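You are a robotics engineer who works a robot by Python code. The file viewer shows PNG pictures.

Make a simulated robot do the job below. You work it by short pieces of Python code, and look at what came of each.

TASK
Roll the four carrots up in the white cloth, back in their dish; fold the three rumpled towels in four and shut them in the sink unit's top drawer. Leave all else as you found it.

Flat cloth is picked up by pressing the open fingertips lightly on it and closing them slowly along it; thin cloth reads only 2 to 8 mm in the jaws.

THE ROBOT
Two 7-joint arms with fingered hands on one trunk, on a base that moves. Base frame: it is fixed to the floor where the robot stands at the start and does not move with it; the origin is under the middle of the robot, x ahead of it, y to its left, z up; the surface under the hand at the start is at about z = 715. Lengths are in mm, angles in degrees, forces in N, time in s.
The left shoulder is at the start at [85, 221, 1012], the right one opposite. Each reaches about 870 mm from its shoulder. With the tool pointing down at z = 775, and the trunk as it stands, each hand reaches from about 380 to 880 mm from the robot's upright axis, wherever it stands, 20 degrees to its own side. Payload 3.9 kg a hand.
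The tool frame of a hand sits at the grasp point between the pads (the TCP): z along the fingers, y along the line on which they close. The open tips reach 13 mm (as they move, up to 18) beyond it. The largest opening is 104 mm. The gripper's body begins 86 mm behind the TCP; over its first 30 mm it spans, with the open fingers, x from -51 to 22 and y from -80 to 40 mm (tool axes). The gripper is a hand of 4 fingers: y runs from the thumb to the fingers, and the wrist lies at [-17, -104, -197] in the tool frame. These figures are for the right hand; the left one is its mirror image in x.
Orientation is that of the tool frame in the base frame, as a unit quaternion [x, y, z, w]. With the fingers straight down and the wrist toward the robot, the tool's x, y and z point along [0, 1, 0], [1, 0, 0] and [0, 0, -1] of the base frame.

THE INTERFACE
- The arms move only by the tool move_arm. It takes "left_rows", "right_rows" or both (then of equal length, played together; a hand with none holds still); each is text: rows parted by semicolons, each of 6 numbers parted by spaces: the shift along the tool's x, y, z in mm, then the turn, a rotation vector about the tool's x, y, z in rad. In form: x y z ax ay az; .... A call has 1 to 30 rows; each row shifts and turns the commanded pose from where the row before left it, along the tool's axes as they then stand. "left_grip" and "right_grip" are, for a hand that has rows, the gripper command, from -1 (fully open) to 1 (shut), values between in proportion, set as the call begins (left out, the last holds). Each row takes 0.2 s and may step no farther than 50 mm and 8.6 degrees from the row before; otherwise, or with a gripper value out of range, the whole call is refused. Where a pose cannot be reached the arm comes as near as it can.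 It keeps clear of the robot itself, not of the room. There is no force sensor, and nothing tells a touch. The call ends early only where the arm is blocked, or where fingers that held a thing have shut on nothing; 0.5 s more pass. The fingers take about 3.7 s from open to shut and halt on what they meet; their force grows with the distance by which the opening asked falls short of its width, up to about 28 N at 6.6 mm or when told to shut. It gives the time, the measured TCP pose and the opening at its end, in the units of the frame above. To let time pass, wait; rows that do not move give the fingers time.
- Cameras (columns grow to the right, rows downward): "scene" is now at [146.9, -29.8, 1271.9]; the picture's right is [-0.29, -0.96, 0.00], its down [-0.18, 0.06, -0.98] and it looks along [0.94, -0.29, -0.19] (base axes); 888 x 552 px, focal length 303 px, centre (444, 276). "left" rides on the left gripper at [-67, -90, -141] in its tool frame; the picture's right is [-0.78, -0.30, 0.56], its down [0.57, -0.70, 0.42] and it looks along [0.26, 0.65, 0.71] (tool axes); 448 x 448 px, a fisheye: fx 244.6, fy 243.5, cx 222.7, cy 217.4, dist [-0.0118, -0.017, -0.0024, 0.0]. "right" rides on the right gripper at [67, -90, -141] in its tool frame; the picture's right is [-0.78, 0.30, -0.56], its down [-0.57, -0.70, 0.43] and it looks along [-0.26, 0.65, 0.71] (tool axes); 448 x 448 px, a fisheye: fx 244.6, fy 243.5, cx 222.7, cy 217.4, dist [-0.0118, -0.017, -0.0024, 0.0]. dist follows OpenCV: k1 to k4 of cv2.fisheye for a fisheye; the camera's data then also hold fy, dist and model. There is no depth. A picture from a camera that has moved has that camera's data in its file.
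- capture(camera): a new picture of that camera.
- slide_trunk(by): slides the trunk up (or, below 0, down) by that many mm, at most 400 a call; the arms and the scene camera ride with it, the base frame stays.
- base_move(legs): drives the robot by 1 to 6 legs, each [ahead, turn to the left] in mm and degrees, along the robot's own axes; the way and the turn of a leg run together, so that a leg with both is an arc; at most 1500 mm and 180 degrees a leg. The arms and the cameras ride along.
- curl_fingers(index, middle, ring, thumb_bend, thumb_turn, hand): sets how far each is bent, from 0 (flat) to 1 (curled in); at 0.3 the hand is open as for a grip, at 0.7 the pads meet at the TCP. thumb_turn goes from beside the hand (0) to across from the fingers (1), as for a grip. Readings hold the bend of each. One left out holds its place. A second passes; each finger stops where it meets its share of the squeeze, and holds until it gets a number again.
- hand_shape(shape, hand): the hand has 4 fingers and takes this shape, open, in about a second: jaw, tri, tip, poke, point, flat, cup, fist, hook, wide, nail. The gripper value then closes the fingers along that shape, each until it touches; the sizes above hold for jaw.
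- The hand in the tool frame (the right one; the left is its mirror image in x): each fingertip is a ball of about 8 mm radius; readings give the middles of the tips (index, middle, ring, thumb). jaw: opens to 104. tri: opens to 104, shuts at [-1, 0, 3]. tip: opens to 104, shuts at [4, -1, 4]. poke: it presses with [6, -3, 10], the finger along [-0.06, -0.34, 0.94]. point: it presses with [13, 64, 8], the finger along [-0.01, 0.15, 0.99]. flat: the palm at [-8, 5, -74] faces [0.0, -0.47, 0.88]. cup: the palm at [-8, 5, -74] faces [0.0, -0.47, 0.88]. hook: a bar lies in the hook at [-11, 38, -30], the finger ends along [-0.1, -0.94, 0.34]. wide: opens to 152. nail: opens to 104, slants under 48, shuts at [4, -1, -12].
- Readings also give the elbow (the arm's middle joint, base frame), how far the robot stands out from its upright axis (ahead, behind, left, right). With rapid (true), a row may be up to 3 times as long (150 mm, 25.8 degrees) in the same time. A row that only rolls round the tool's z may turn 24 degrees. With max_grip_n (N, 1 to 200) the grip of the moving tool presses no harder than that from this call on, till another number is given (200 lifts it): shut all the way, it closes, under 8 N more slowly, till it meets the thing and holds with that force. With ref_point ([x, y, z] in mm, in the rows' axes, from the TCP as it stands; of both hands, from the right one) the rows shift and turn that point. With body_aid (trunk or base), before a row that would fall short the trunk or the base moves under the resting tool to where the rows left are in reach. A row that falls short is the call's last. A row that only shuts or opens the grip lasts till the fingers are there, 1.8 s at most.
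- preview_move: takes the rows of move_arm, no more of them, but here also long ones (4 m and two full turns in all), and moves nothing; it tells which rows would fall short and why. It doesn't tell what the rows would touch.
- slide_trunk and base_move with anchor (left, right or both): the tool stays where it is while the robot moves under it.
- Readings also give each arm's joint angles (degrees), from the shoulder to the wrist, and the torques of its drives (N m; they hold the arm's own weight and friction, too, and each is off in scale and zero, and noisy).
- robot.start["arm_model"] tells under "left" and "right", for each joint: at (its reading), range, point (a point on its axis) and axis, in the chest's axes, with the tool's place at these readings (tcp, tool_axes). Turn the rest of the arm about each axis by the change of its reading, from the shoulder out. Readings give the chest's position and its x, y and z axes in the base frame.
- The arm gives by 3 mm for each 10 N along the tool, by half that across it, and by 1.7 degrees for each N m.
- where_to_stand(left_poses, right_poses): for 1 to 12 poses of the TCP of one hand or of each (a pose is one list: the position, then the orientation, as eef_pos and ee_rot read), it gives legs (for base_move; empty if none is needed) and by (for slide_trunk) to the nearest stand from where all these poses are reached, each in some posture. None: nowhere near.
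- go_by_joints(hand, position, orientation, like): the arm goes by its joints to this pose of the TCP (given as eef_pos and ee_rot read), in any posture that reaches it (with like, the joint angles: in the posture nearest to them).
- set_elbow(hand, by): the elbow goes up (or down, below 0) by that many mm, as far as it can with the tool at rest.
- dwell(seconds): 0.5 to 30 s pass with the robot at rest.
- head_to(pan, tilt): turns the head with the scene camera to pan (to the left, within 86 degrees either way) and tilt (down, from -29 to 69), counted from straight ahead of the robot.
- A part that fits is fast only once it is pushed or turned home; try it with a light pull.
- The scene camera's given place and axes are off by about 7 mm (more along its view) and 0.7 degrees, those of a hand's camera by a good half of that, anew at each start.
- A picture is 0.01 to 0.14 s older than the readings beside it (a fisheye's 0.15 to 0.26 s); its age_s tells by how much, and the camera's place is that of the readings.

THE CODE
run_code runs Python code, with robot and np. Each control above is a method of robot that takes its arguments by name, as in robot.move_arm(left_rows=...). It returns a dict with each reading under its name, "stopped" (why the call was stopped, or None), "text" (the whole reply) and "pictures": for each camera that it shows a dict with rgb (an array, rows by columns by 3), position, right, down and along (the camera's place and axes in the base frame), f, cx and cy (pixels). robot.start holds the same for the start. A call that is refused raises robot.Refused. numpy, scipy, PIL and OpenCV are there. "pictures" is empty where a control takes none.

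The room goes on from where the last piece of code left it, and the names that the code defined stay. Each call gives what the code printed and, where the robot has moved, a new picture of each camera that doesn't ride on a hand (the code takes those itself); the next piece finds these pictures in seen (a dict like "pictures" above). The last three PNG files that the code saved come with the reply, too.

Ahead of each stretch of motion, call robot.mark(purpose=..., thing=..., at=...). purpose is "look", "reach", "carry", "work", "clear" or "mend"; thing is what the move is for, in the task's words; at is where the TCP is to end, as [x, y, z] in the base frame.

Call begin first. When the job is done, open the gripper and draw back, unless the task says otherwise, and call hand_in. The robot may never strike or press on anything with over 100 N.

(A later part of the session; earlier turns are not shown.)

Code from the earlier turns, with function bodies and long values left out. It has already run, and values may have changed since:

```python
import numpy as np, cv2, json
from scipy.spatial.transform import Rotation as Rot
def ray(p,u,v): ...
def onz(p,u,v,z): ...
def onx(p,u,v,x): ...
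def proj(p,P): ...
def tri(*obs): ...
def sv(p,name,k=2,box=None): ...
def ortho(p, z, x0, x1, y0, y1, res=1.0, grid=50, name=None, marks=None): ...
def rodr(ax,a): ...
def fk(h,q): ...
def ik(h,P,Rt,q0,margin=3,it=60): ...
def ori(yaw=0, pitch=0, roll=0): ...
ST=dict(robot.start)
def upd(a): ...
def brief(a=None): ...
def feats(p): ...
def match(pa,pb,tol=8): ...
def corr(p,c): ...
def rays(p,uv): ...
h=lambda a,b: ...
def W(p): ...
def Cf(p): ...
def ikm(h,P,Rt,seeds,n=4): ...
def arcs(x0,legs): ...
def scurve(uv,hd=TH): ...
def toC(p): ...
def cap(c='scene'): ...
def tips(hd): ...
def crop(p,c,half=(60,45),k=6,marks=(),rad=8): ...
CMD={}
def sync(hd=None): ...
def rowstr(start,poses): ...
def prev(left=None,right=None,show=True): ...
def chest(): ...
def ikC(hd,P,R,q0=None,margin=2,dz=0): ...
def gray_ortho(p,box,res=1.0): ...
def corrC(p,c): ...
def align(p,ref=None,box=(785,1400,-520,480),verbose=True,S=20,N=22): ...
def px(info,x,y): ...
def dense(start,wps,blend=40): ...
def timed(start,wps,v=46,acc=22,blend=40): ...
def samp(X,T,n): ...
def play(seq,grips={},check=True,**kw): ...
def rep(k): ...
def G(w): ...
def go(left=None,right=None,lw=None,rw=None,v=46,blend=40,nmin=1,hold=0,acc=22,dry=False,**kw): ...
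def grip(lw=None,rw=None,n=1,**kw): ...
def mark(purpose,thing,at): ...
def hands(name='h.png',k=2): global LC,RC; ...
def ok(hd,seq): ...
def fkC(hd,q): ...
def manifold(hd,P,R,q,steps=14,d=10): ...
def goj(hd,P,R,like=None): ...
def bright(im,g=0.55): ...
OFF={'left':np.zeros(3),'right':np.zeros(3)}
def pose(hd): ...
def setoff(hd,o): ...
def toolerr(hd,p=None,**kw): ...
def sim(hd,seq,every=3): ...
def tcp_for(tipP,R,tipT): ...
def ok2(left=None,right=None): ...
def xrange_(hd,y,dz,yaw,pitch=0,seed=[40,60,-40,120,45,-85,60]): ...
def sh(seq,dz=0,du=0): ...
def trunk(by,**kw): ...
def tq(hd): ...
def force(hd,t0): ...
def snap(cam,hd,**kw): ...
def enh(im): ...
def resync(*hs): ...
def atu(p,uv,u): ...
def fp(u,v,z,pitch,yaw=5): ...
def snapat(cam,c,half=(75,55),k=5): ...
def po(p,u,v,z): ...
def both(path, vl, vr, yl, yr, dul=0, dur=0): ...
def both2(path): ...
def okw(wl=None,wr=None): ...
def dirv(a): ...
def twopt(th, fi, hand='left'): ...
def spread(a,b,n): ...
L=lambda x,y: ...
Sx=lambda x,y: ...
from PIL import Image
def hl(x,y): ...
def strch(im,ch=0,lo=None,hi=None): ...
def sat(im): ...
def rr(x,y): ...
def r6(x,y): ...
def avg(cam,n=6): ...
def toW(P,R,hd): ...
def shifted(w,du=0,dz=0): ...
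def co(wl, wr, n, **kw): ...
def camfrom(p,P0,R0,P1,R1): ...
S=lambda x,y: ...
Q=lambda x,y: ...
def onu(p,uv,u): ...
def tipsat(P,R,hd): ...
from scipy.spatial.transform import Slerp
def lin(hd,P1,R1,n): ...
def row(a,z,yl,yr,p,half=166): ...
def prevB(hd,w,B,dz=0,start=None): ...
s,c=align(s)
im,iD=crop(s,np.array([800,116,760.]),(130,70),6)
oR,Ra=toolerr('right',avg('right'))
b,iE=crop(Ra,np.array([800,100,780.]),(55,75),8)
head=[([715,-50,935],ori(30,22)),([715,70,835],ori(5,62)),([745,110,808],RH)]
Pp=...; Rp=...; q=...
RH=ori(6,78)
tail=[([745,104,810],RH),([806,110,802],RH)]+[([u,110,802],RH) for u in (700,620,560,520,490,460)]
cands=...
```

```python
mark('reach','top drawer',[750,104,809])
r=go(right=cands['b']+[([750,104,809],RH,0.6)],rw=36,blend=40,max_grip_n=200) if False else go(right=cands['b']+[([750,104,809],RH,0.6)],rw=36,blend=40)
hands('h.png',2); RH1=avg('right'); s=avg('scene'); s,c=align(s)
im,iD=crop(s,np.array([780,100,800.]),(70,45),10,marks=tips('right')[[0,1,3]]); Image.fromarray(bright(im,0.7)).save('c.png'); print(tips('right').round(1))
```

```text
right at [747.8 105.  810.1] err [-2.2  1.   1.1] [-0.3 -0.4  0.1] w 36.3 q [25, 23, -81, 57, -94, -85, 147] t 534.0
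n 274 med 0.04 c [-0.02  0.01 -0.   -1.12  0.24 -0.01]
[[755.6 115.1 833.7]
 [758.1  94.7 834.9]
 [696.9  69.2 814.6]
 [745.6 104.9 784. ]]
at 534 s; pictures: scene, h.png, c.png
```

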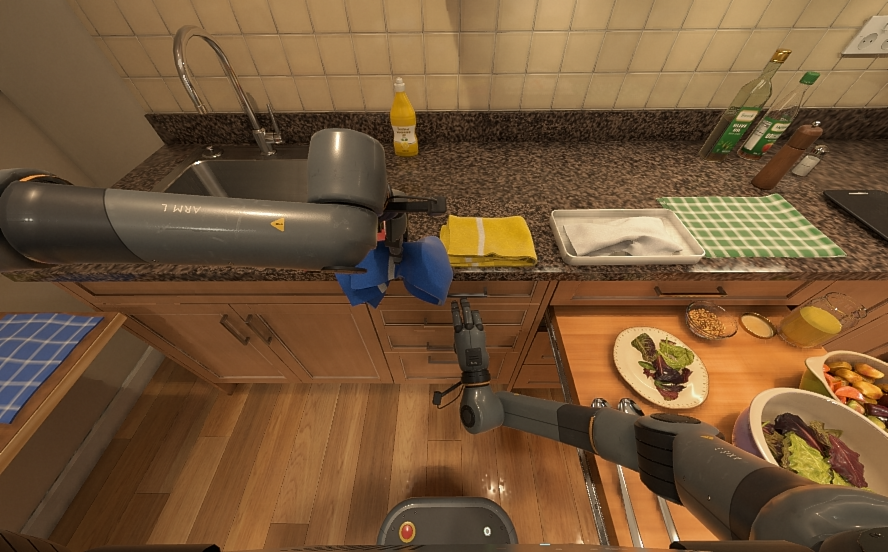

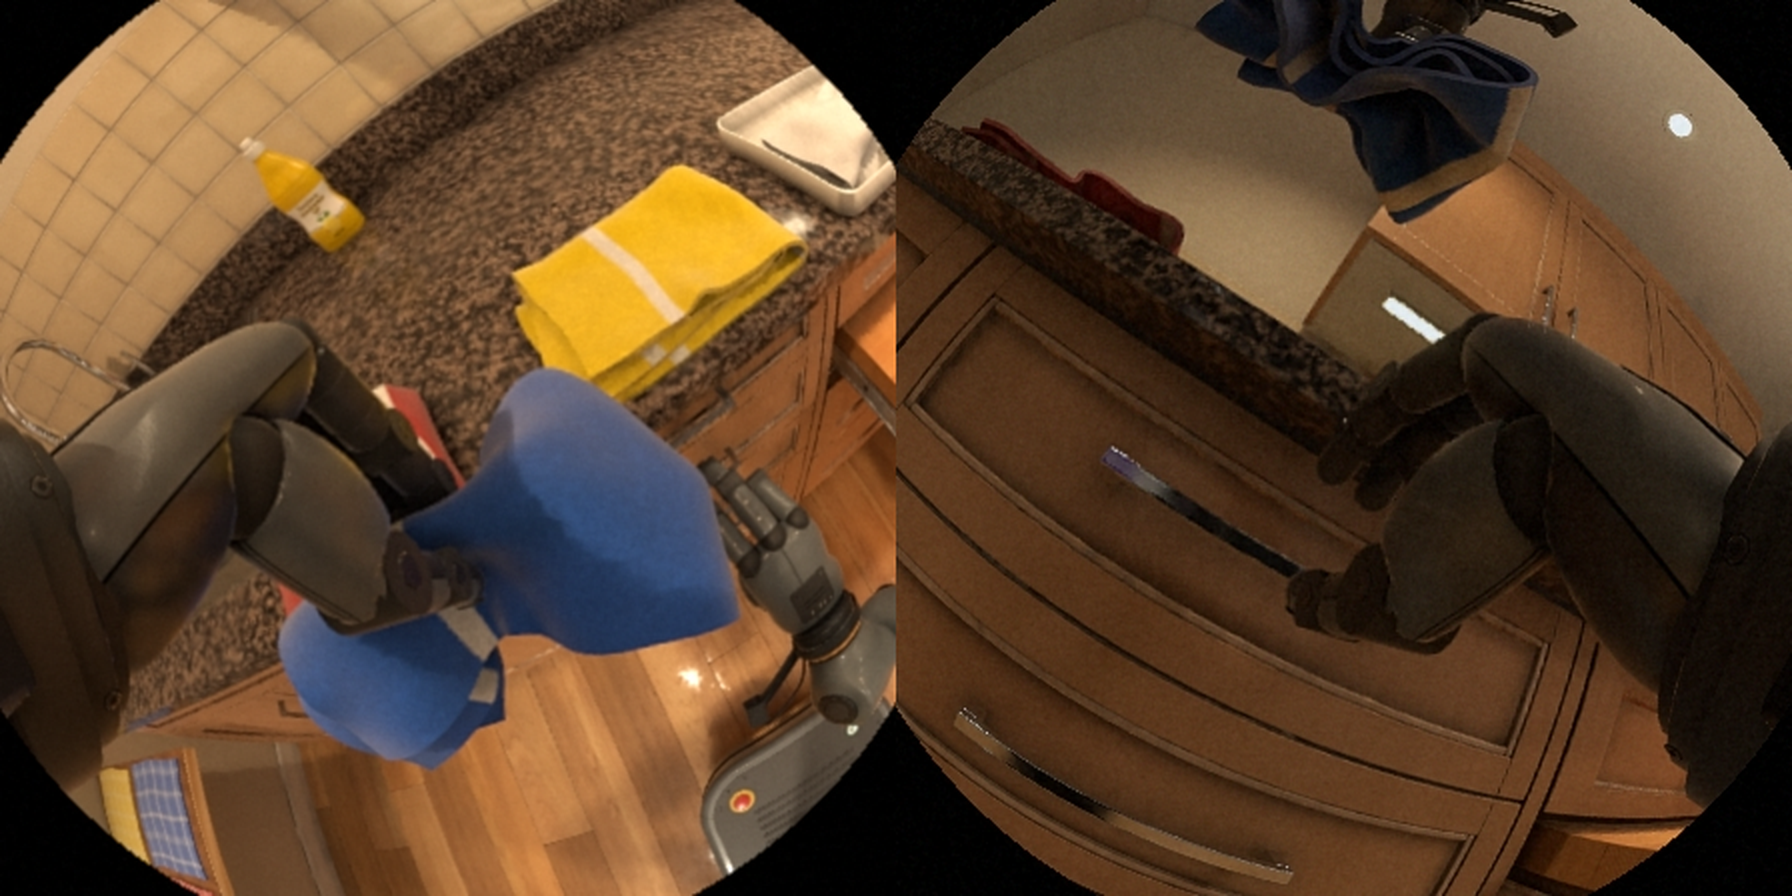

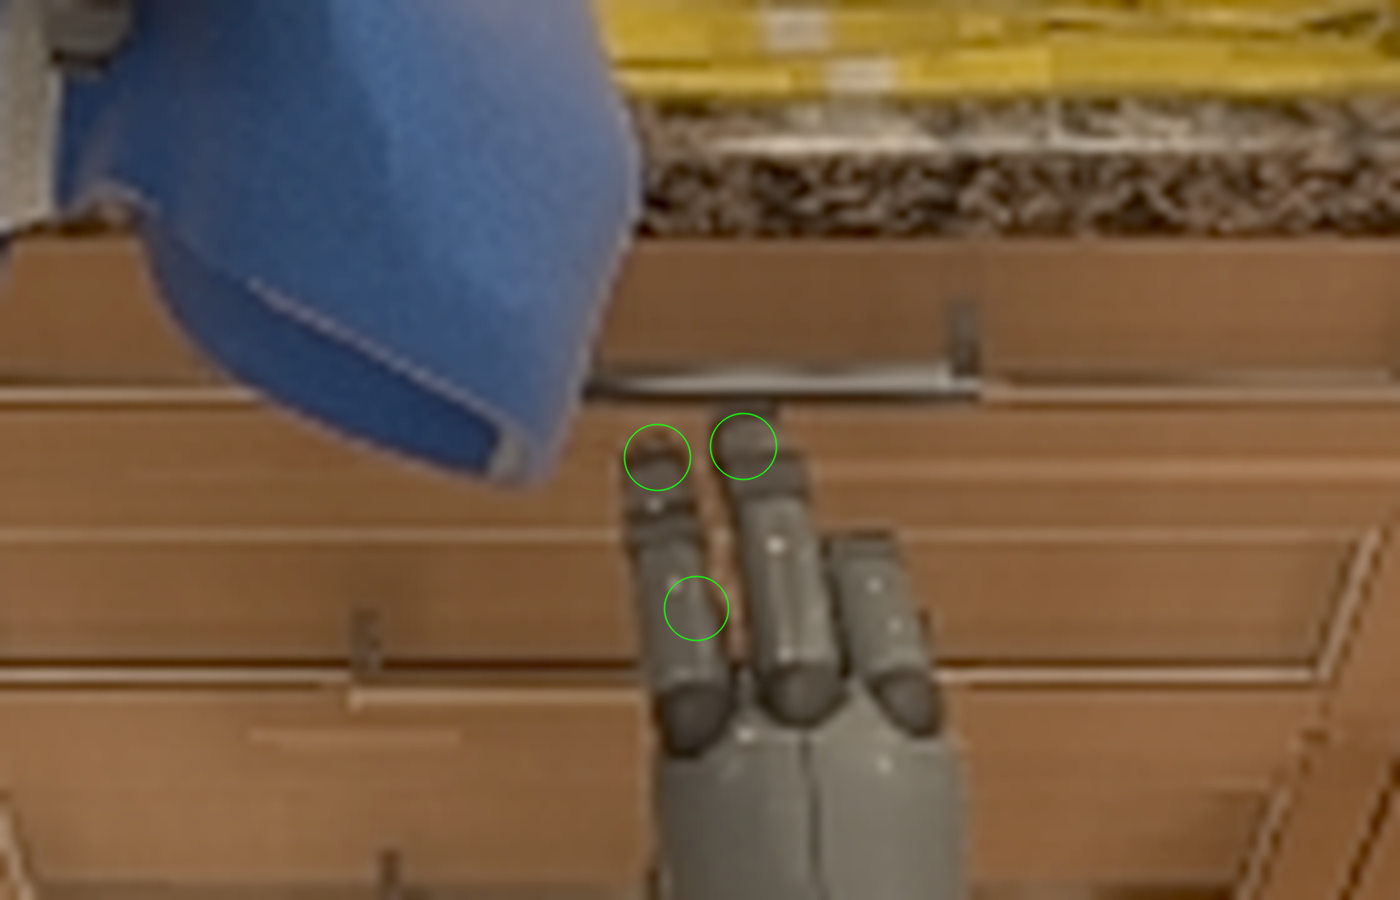

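```python
def withoff(p,hd): q=dict(p); q['position']=np.array(p['position'])+OFF[hd]; return q
Rq=withoff(RH1,'right')
o1,d1=ray(s,*px(iD,600,383)); o1,d2=ray(s,*px(iD,975,383)); n1=np.cross(d1,d2)
for xy in [(1105,458),(1160,489),(1220,527),(1285,565)]:
    o,d=ray(Rq,*hl(xy[0]-896,xy[1])); t=((o1-o)@n1)/(d@n1); print((o+d*t).round(1))
# counter lower edge, panel
o1,d1=ray(s,*px(iD,700,238)); o1,d2=ray(s,*px(iD,1300,238)); n2=np.cross(d1,d2)
b,iE=crop(Rq,np.array([802,140,830.]),(90,80),7,marks=[np.array([802,v,802.]) for v in (200,160,110)]+[np.array([789,v,875.]) for v in (200,160,110)]+[np.array([789,v,908.]) for v in (200,160,110)],rad=4); Image.fromarray(bright(b,0.45)).save('c.png')
```

```text
[804.4 202.4 798.7]
[802.8 172.9 800.9]
[802.6 140.8 801. ]
[802.3 106.2 801.2]
at 534 s; pictures: c.png
```

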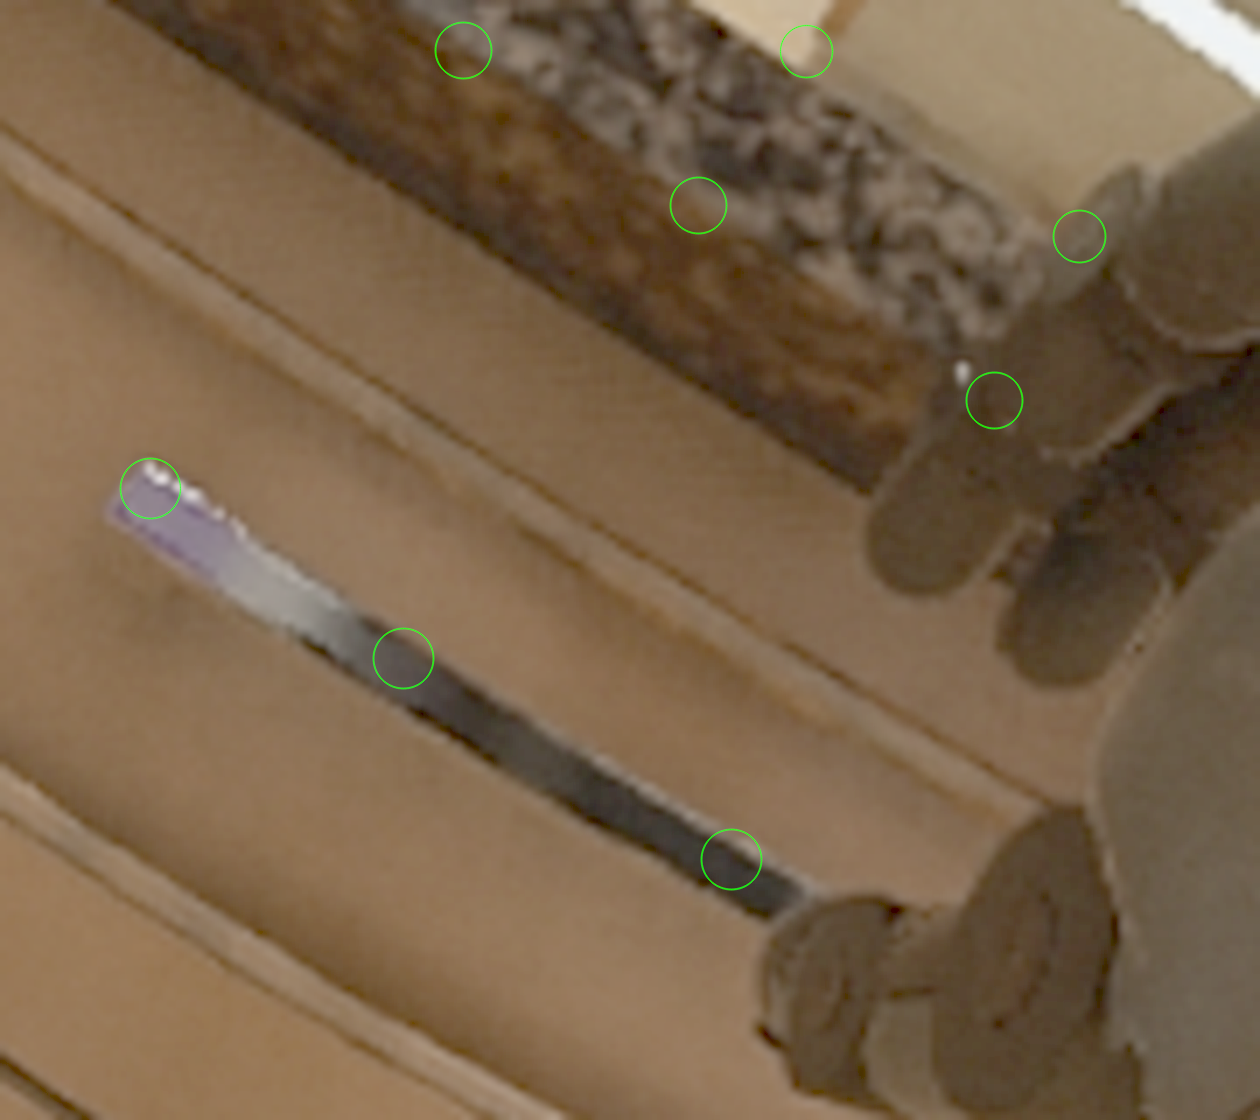

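```python
mark('reach','top drawer',[807,110,800])
RH=ori(3,79)
r=go(right=[([782,108,800],RH),([808,110,799.5],RH,0.5)],v=16,acc=8,blend=10)
r=grip(rw=0,n=5)
print(tips('right').round(1))
mark('work','top drawer',[770,110,800])
T0=np.array(ST['right_joint torques'])
r=go(right=[([772,110,799.5],RH)],v=9,acc=5)
print(np.array(ST['right_joint torques'])-T0)
hands('h.png',2)
```

```text
right at [806.5 110.5 800.7] err [-1.5  0.5  1.2] [ 0.  -0.1  0.2] w 36.3 q [30, 12, -78, 37, -92, -83, 154] t 535.8
right at [811.7 109.5 797.2] err [ 3.7 -0.5 -2.3] [0.1 0.4 0.1] w 0.6 q [31, 12, -78, 36, -92, -83, 155] t 538.6
[[815.2 117.  802.4]
 [813.5  98.3 798.4]
 [750.7  75.8 803.9]
 [811.2 109.4 791. ]]
right at [772.5 109.8 797.2] err [ 0.5 -0.2 -2.3] [0.  0.3 0.1] w 0.0 q [27, 16, -79, 45, -93, -85, 150] t 540.4
[1.47 0.14 1.91 0.59 0.22 0.32 0.04]
at 541 s; pictures: scene, h.png
```

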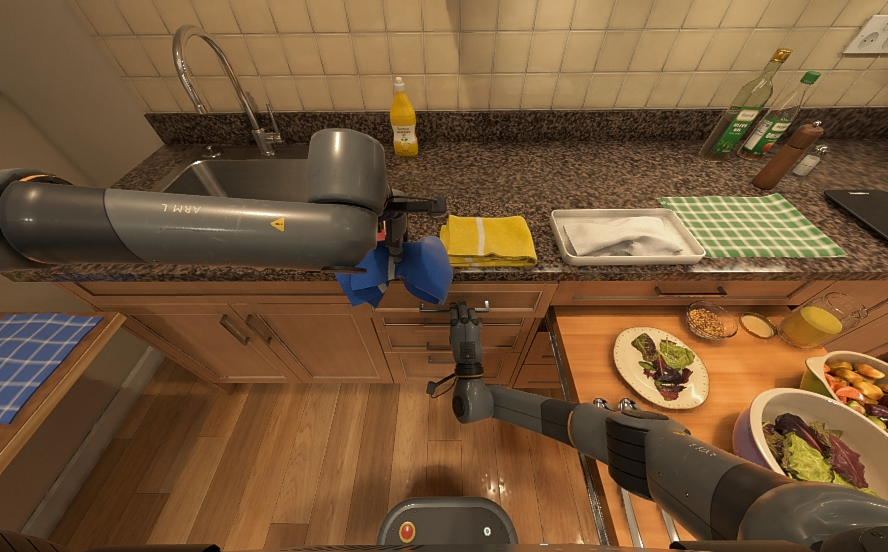

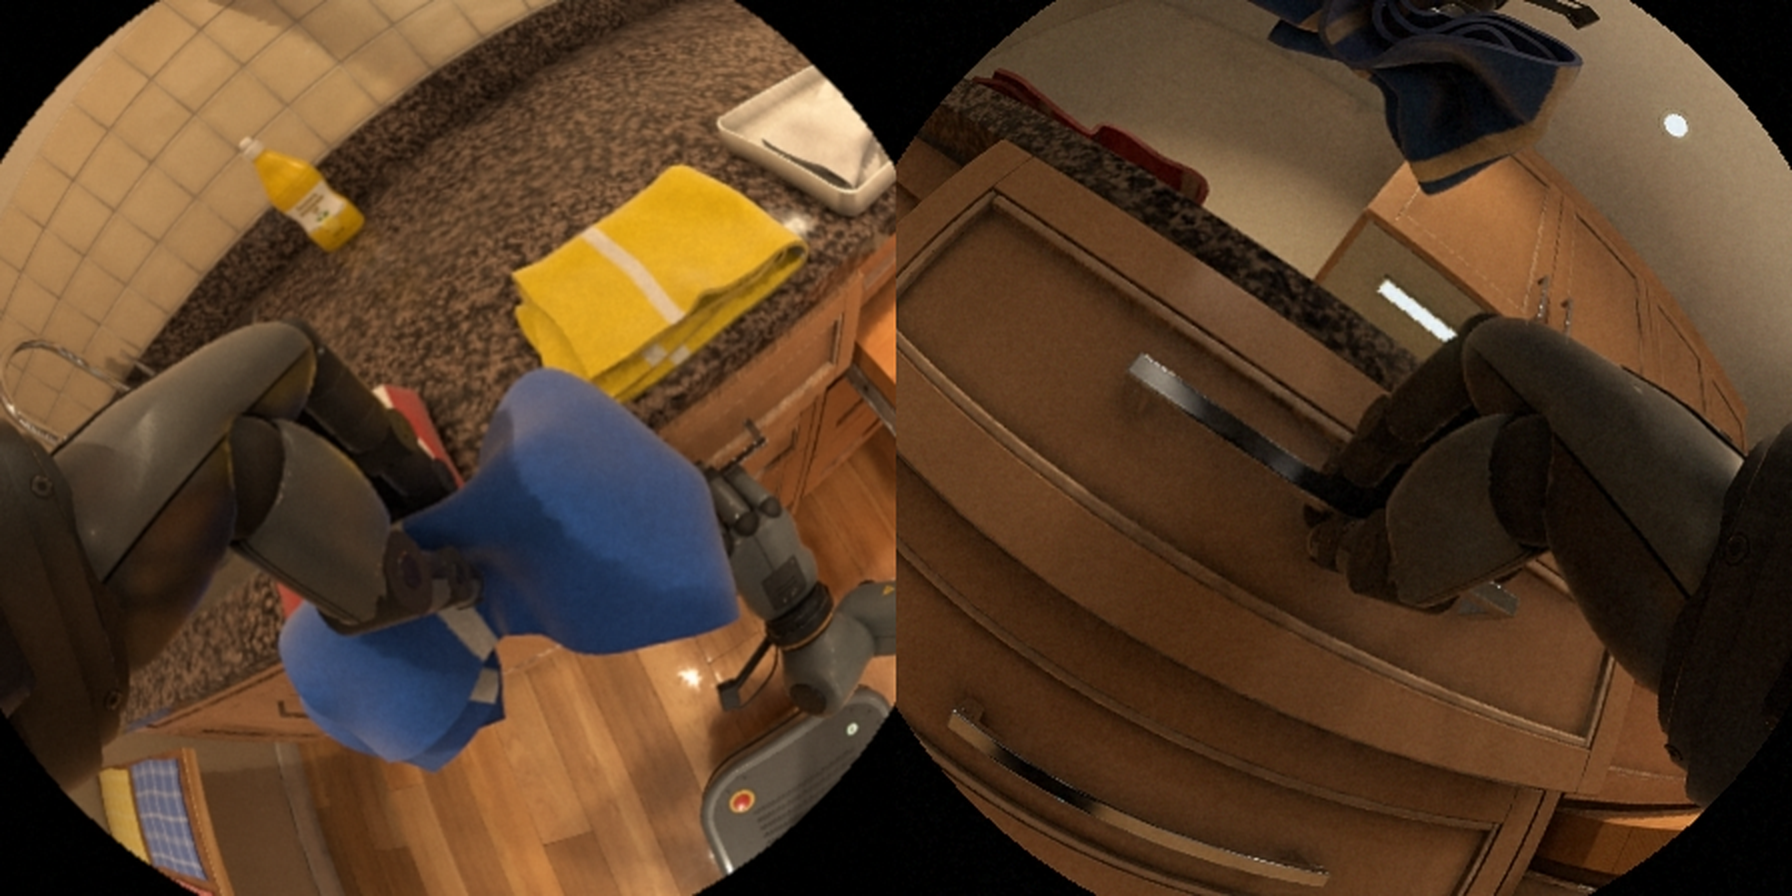

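```python
mark('work','top drawer',[572,110,797])
r=go(right=[([572,110,796.5],RH)],v=24,acc=8)
hands('h.png',2)
s=avg('scene'); s,c=align(s)
im,iD=crop(s,np.array([700,116,800.]),(140,80),6); Image.fromarray(bright(im,0.7)).save('c.png')
```

```text
right at [571.4 110.1 797.2] err [-0.6  0.1  0.7] [ 0.2 -0.1 -0.1] w 0.0 q [11, 24, -89, 68, -101, -101, 135] t 543.7
n 275 med 0.04 c [-0.02  0.   -0.   -1.2   0.25  0.  ]
at 544 s; pictures: scene, h.png, c.png
```

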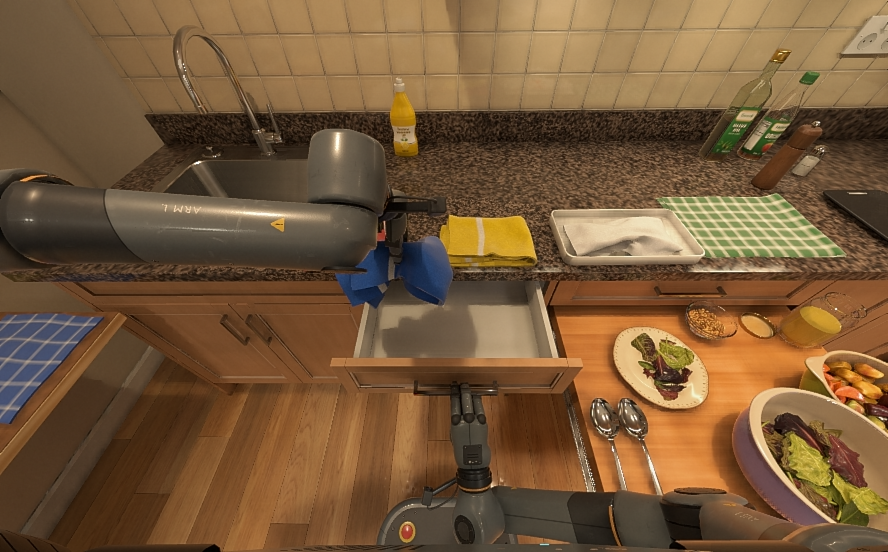

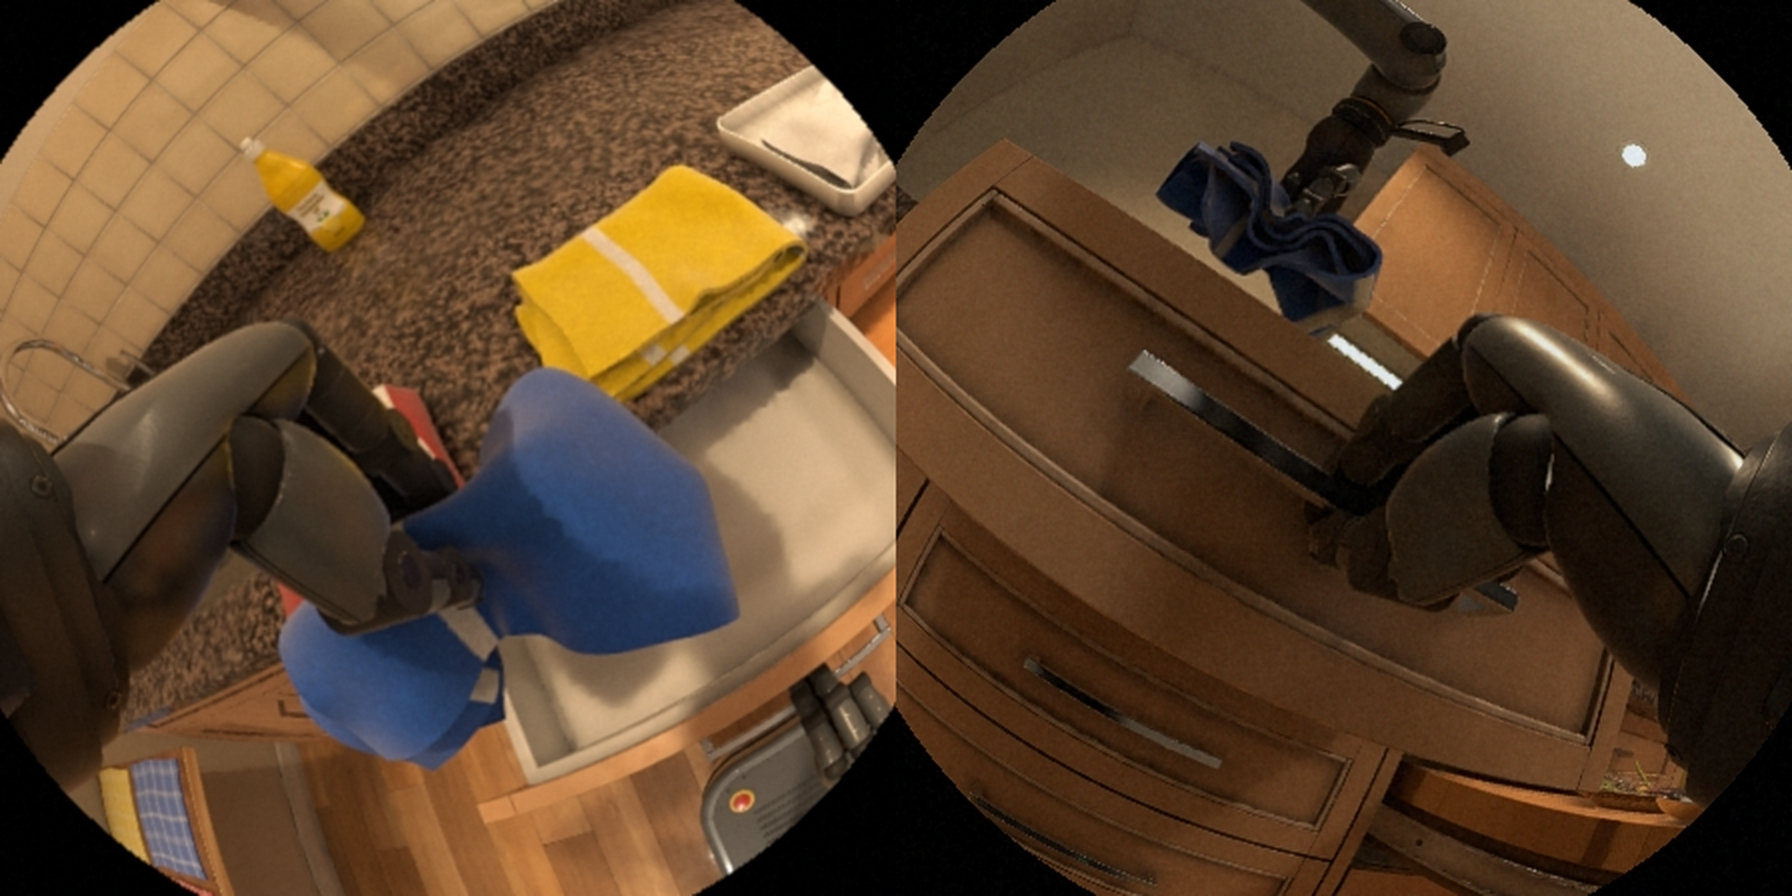

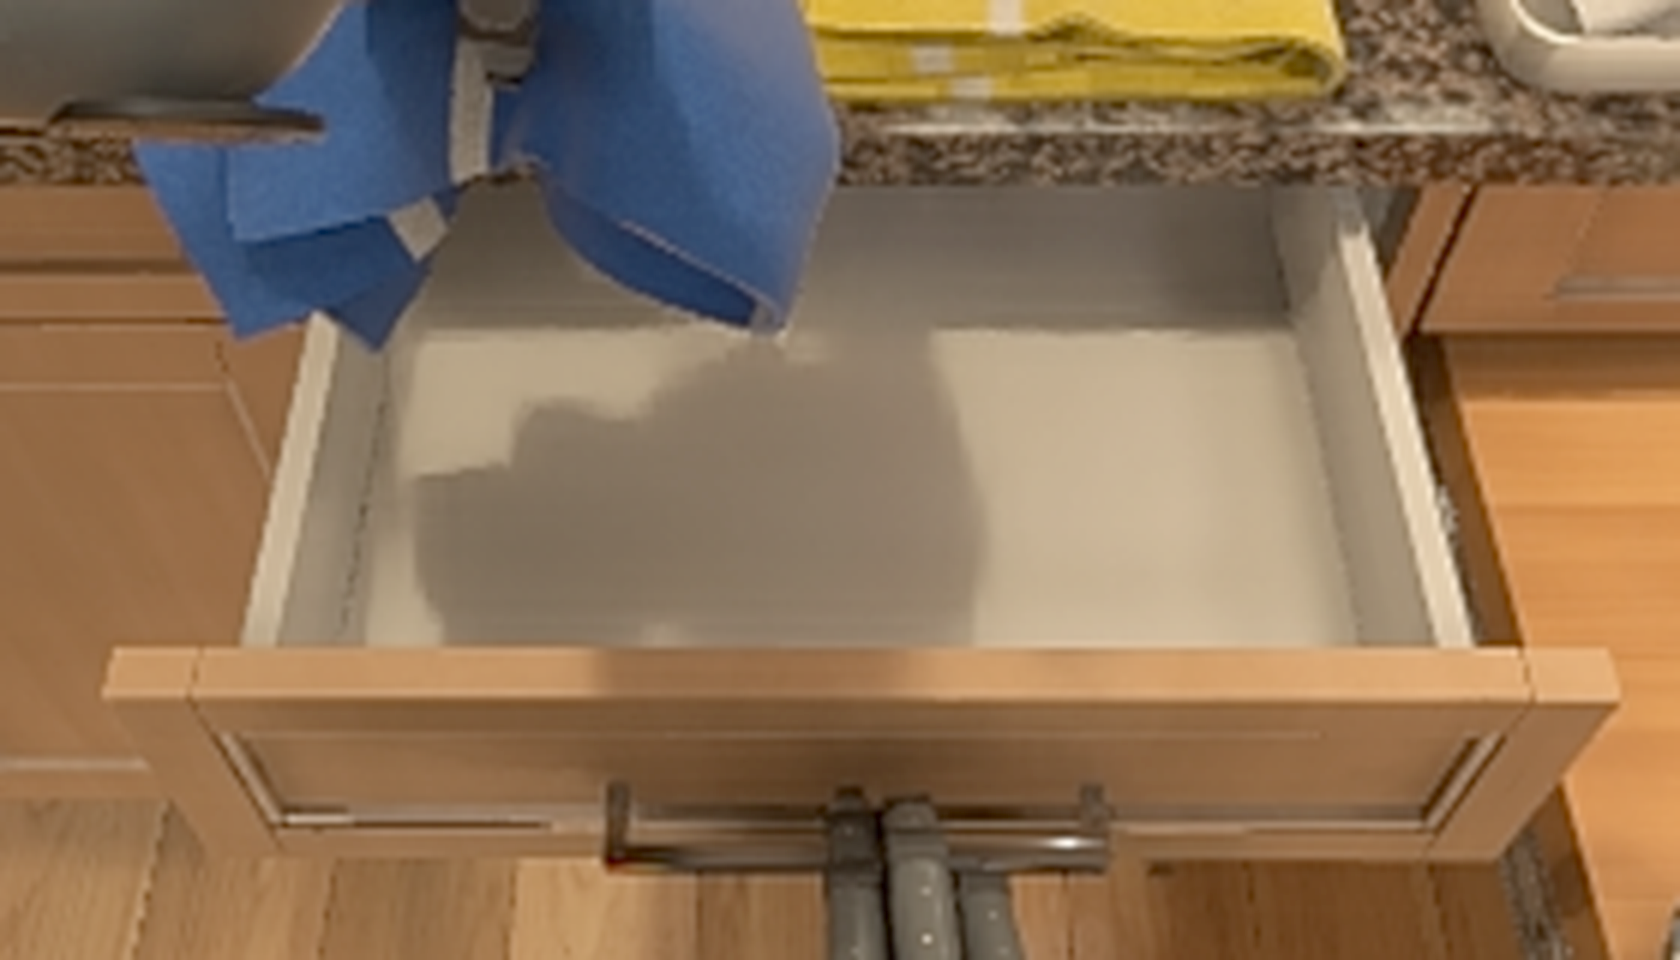

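```python
oL,La=toolerr('left',avg('left'),box=(785,1400,-500,900))
a,iF=crop(La,np.array([640,300,800.]),(70,70),6); b,iG=crop(La,np.array([790,-60,800.]),(70,70),6)
Image.fromarray(bright(np.hstack([a,b]),0.8)).save('c.png')
def plane_s(p,info,q1,q2):
    o,d1=ray(p,*px(info,*q1)); o,d2=ray(p,*px(info,*q2)); return o,np.cross(d1,d2)
for nm,q in [('front top L',(105,697)),('front top R',(1620,700)),('front top back L',(115,648)),('front bottom R',(1498,860))]:
    print(nm,[onu(s,px(iD,*q),u).round() for u in (578,585,605)])
for nm,q in [('R floor edge far',(1272,200)),('R floor edge near',(1358,640)),('L floor edge',(345,640)),('L floor far',(388,380)),('R side top in',(1432,640)),('R side top far',(1338,225)),('L side top in',(275,640)),('L side top far',(338,330))]:
    print(nm,[onz(s,*px(iD,*q),z).round() for z in (745,765,830,845)])
```

```text
n 231 med 0.06 c [-0.46  0.74 -0.36 -6.86 -2.26 -3.3 ]
left camera says TCP shift [-8.2 -3.9 -5. ] OFF [-7.5 -4.  -3.8]
front top L [array([578., 353., 878.]), array([585., 359., 862.]), array([605., 378., 817.])]
front top R [array([ 578., -122.,  876.]), array([ 585., -129.,  860.]), array([ 605., -150.,  815.])]
front top back L [array([578., 340., 912.]), array([585., 346., 898.]), array([605., 363., 856.])]
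front bottom R [array([ 578., -124.,  736.]), array([ 585., -131.,  717.]), array([ 605., -152.,  660.])]
R floor edge far [array([887., -90., 745.]), array([871., -84., 765.]), array([818., -62., 830.]), array([805., -57., 845.])]
R floor edge near [array([661., -86., 745.]), array([652., -80., 765.]), array([620., -59., 830.]), array([613., -54., 845.])]
L floor edge [array([661., 317., 745.]), array([652., 312., 765.]), array([620., 294., 830.]), array([613., 290., 845.])]
L floor far [array([785., 318., 745.]), array([772., 313., 765.]), array([729., 295., 830.]), array([719., 291., 845.])]
R side top in [array([ 661., -116.,  745.]), array([ 652., -108.,  765.]), array([620., -85., 830.]), array([613., -79., 845.])]
R side top far [array([ 872., -119.,  745.]), array([ 856., -111.,  765.]), array([804., -87., 830.]), array([792., -82., 845.])]
L side top in [array([661., 345., 745.]), array([652., 339., 765.]), array([620., 318., 830.]), array([613., 313., 845.])]
L side top far [array([812., 345., 745.]), array([798., 339., 765.]), array([752., 318., 830.]), array([742., 313., 845.])]
at 544 s; pictures: c.png
```

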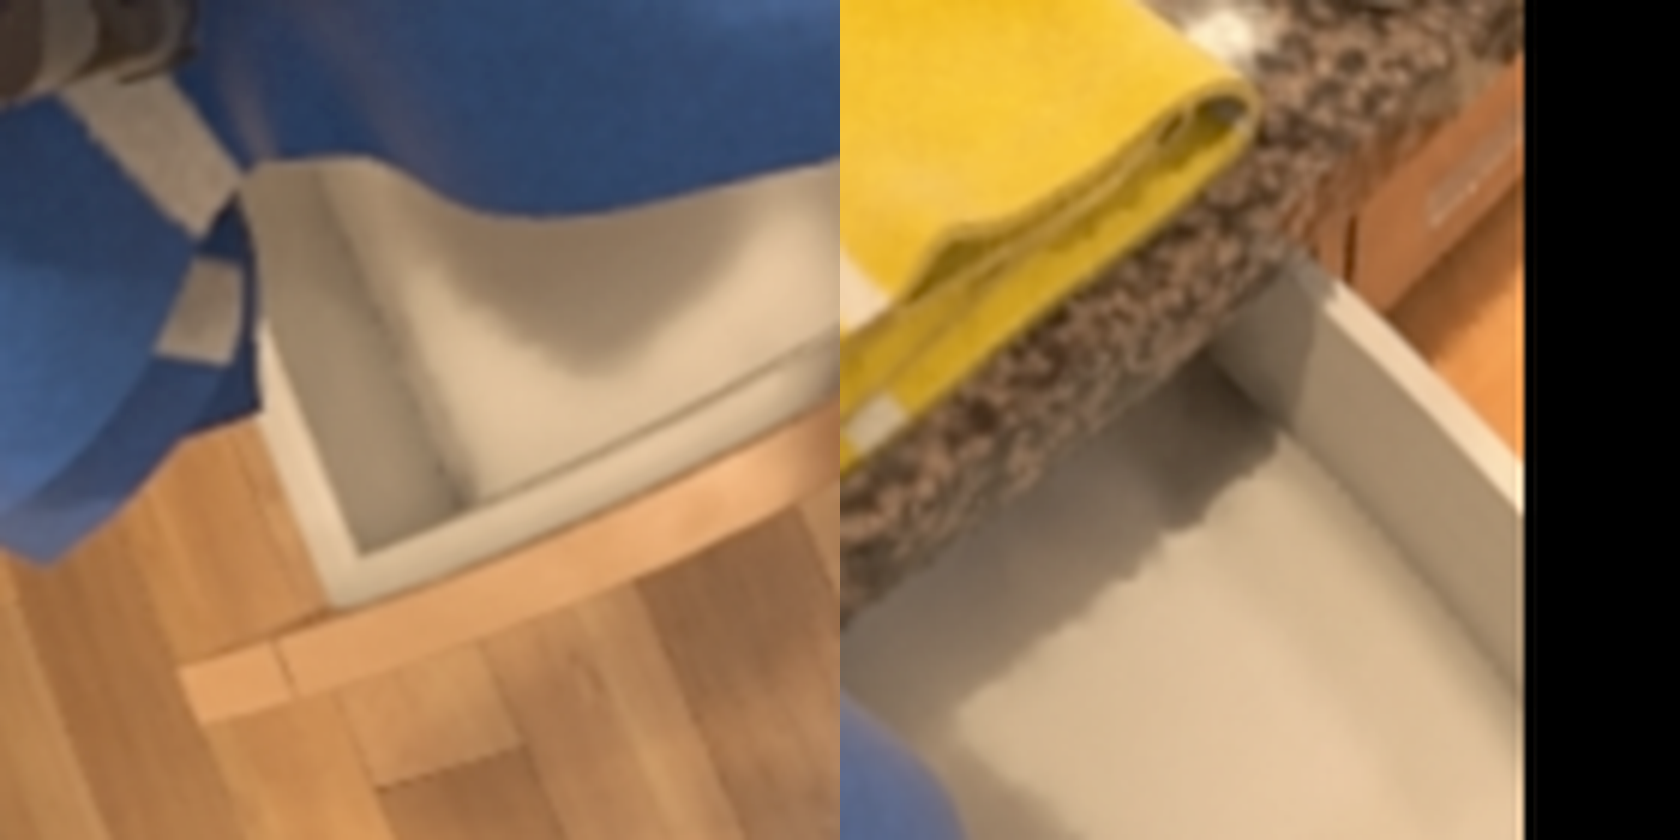

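```python
def hitplane(pl,p,uv):
    o,d=ray(p,*uv); return (o+d*((pl[0]-o)@pl[1])/(d@pl[1])).round(1)
print('front top L',tri((s,*px(iD,105,697)),(La,*px(iF,203,725))))
print('R floor',hitplane(plane_s(s,iD,(1272,200),(1358,640)),La,px(iG,1400-840,558)))
print('R rim in',hitplane(plane_s(s,iD,(1338,225),(1432,640)),La,px(iG,1450-840,438)))
print('L floor',hitplane(plane_s(s,iD,(388,380),(345,640)),La,px(iF,400,345)))
print('L rim in corner',hitplane(plane_s(s,iD,(338,330),(275,640)),La,px(iF,362,555)))
print('L floor corner',[onz(La,*px(iF,468,505),z).round() for z in (745,755,765)])
```

```text
front top L (array([581.3, 356.2, 870.9]), [0.3, 0.3])
R floor [738.9 -81.8 763.8]
R rim in [732.7 -82.6 840. ]
L floor [671.7 314.9 753.3]
L rim in corner [611.8 317.8 831.2]
L floor corner [array([613., 318., 745.]), array([613., 314., 755.]), array([613., 311., 765.])]
at 544 s; pictures: none, as the robot has not moved
```

```python
mark('work','top drawer',[472,110,797])
r=go(right=[([520,110,796.5],RH)],v=14,acc=7)
if pose('right')[0][0]-520<2 and not r['stopped']:
    r=go(right=[([472,110,796.5],RH)],v=10,acc=6)
hands('h.png',2)
```

```text
right at [519.2 110.4 797.2] err [-0.8  0.4  0.7] [ 0.3  0.  -0.1] w 0.0 q [4, 25, -88, 70, -107, -103, 134] t 545.0
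right at [471.2 110.5 798.1] err [-0.8  0.5  1.6] [ 0.4  0.1 -0. ] w 0.0 q [-3, 25, -86, 71, -114, -104, 133] t 547.1
at 547 s; pictures: scene, h.png
```

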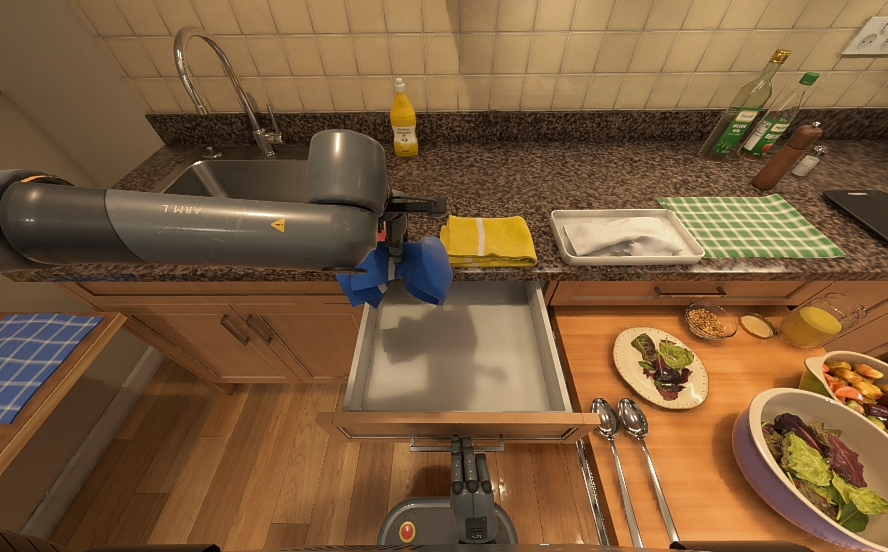

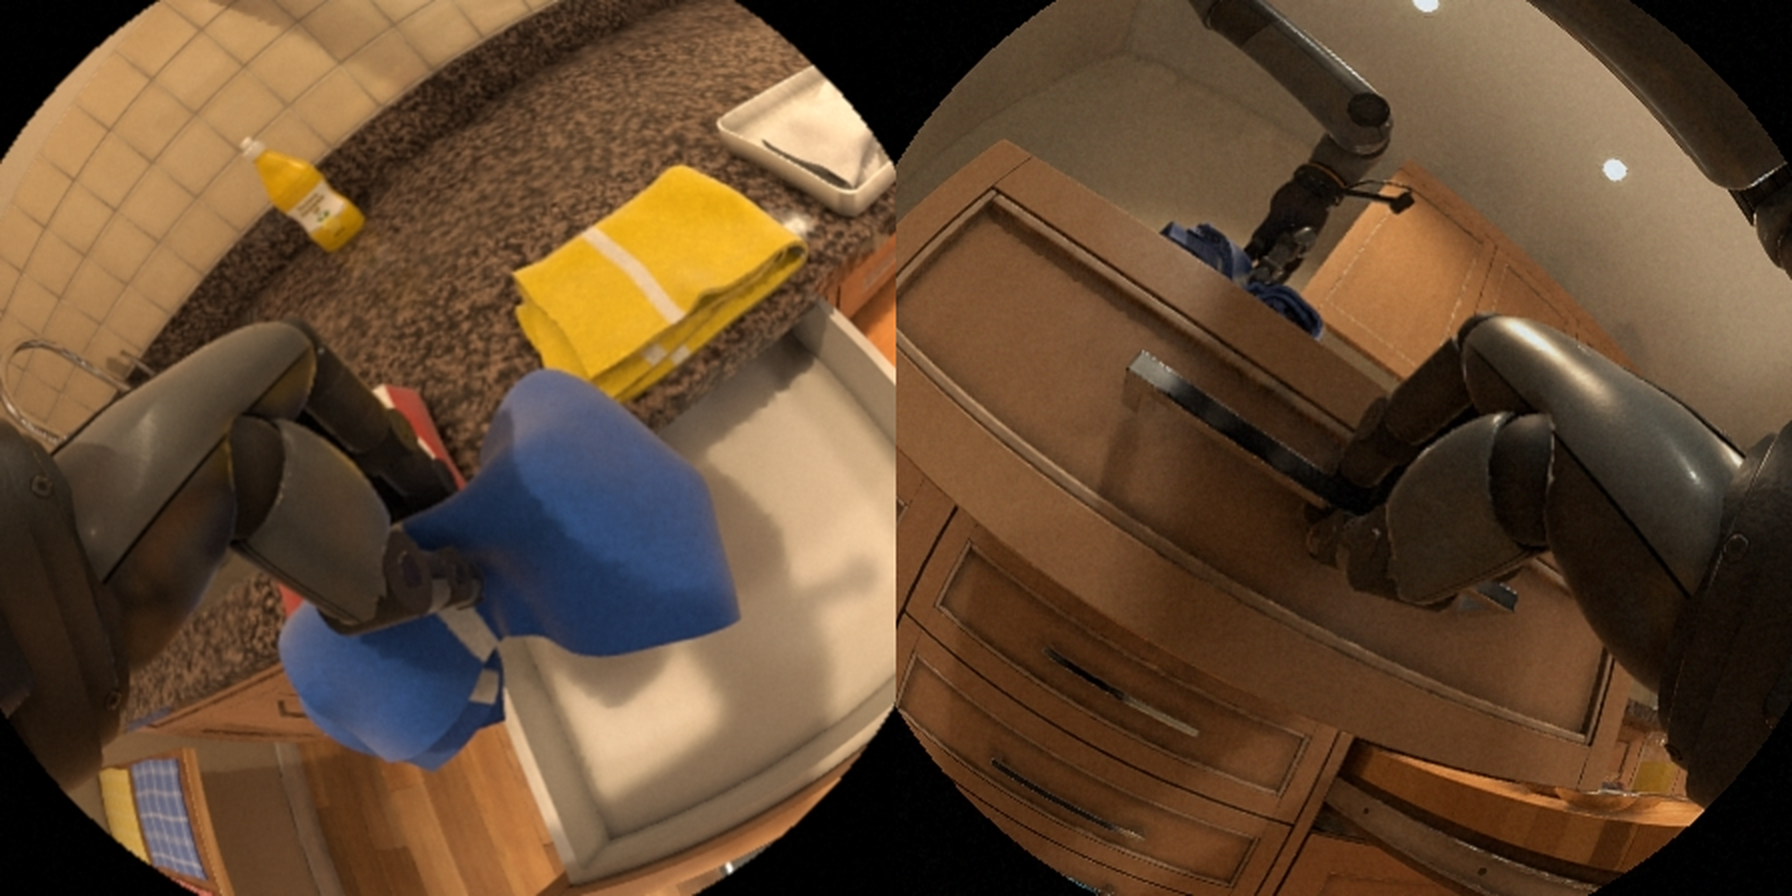

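```python
mark('carry','blue towel',[725,34,800])
RD0=ori(0,5)
wl=[([690,130,950],ori(0,2)),([705,104,870],RD0,0.8),([722,92,843],RD0,0.6),([726,34,800],RD0,0.45)]
print(okw(wl))
seq=go(left=wl,dry=True,blend=25,acc=10,v=36); sim('left',seq['left'],3)
```

```text
OK
15 rows: ['every row is in reach', 'left fingertips at the last pose, as now bent (base frame): [[737.0, -40.0, 800.0], [738.0, -22.0, 801.0], [726.0, -2.0, 868.0], [709.0, -30.0, 799.0]]']
left [ 709.  206. 1052.] [ 84  68 -82 135  54 -76  92] 0.2 elb [ 493.  555. 1288.]
left [697. 158. 988.] [ 80  56 -89 131  41 -79 101] 0.0 elb [ 529.  517. 1248.]
left [698. 116. 906.] [ 75  43 -97 120  28 -78 109] 0.0 elb [ 551.  471. 1196.]
left [720.  91. 844.] [  71   33 -101  106   22  -73  111] 0.0 elb [ 557.  434. 1160.]
left [725.  53. 814.] [  70   24 -102   96   22  -72  112] 0.0 elb [ 558.  393. 1138.]
left [726.  34. 800.] [  69   19 -102   91   22  -71  112] 0.2 elb [ 557.  372. 1128.]
at 547 s; pictures: scene
```

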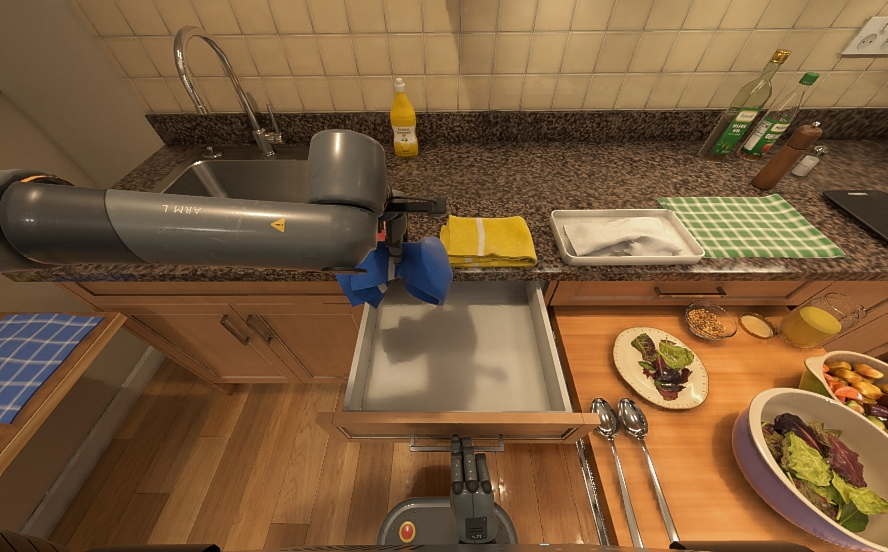

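```python
r=go(left=wl,blend=25,acc=10,v=36)
hands('h.png',2)
s=cap('scene')
im,iD=crop(s,np.array([700,80,780.]),(100,70),7); Image.fromarray(bright(im,0.65)).save('c.png')
```

```text
left at [724.9  33.9 801.7] err [-1.1 -0.1  1.7] [-0.2 -0.  -0.1] w 0.0 q [69, 20, -102, 91, 22, -71, 112] t 550.6
at 553 s; pictures: scene, h.png, c.png
```

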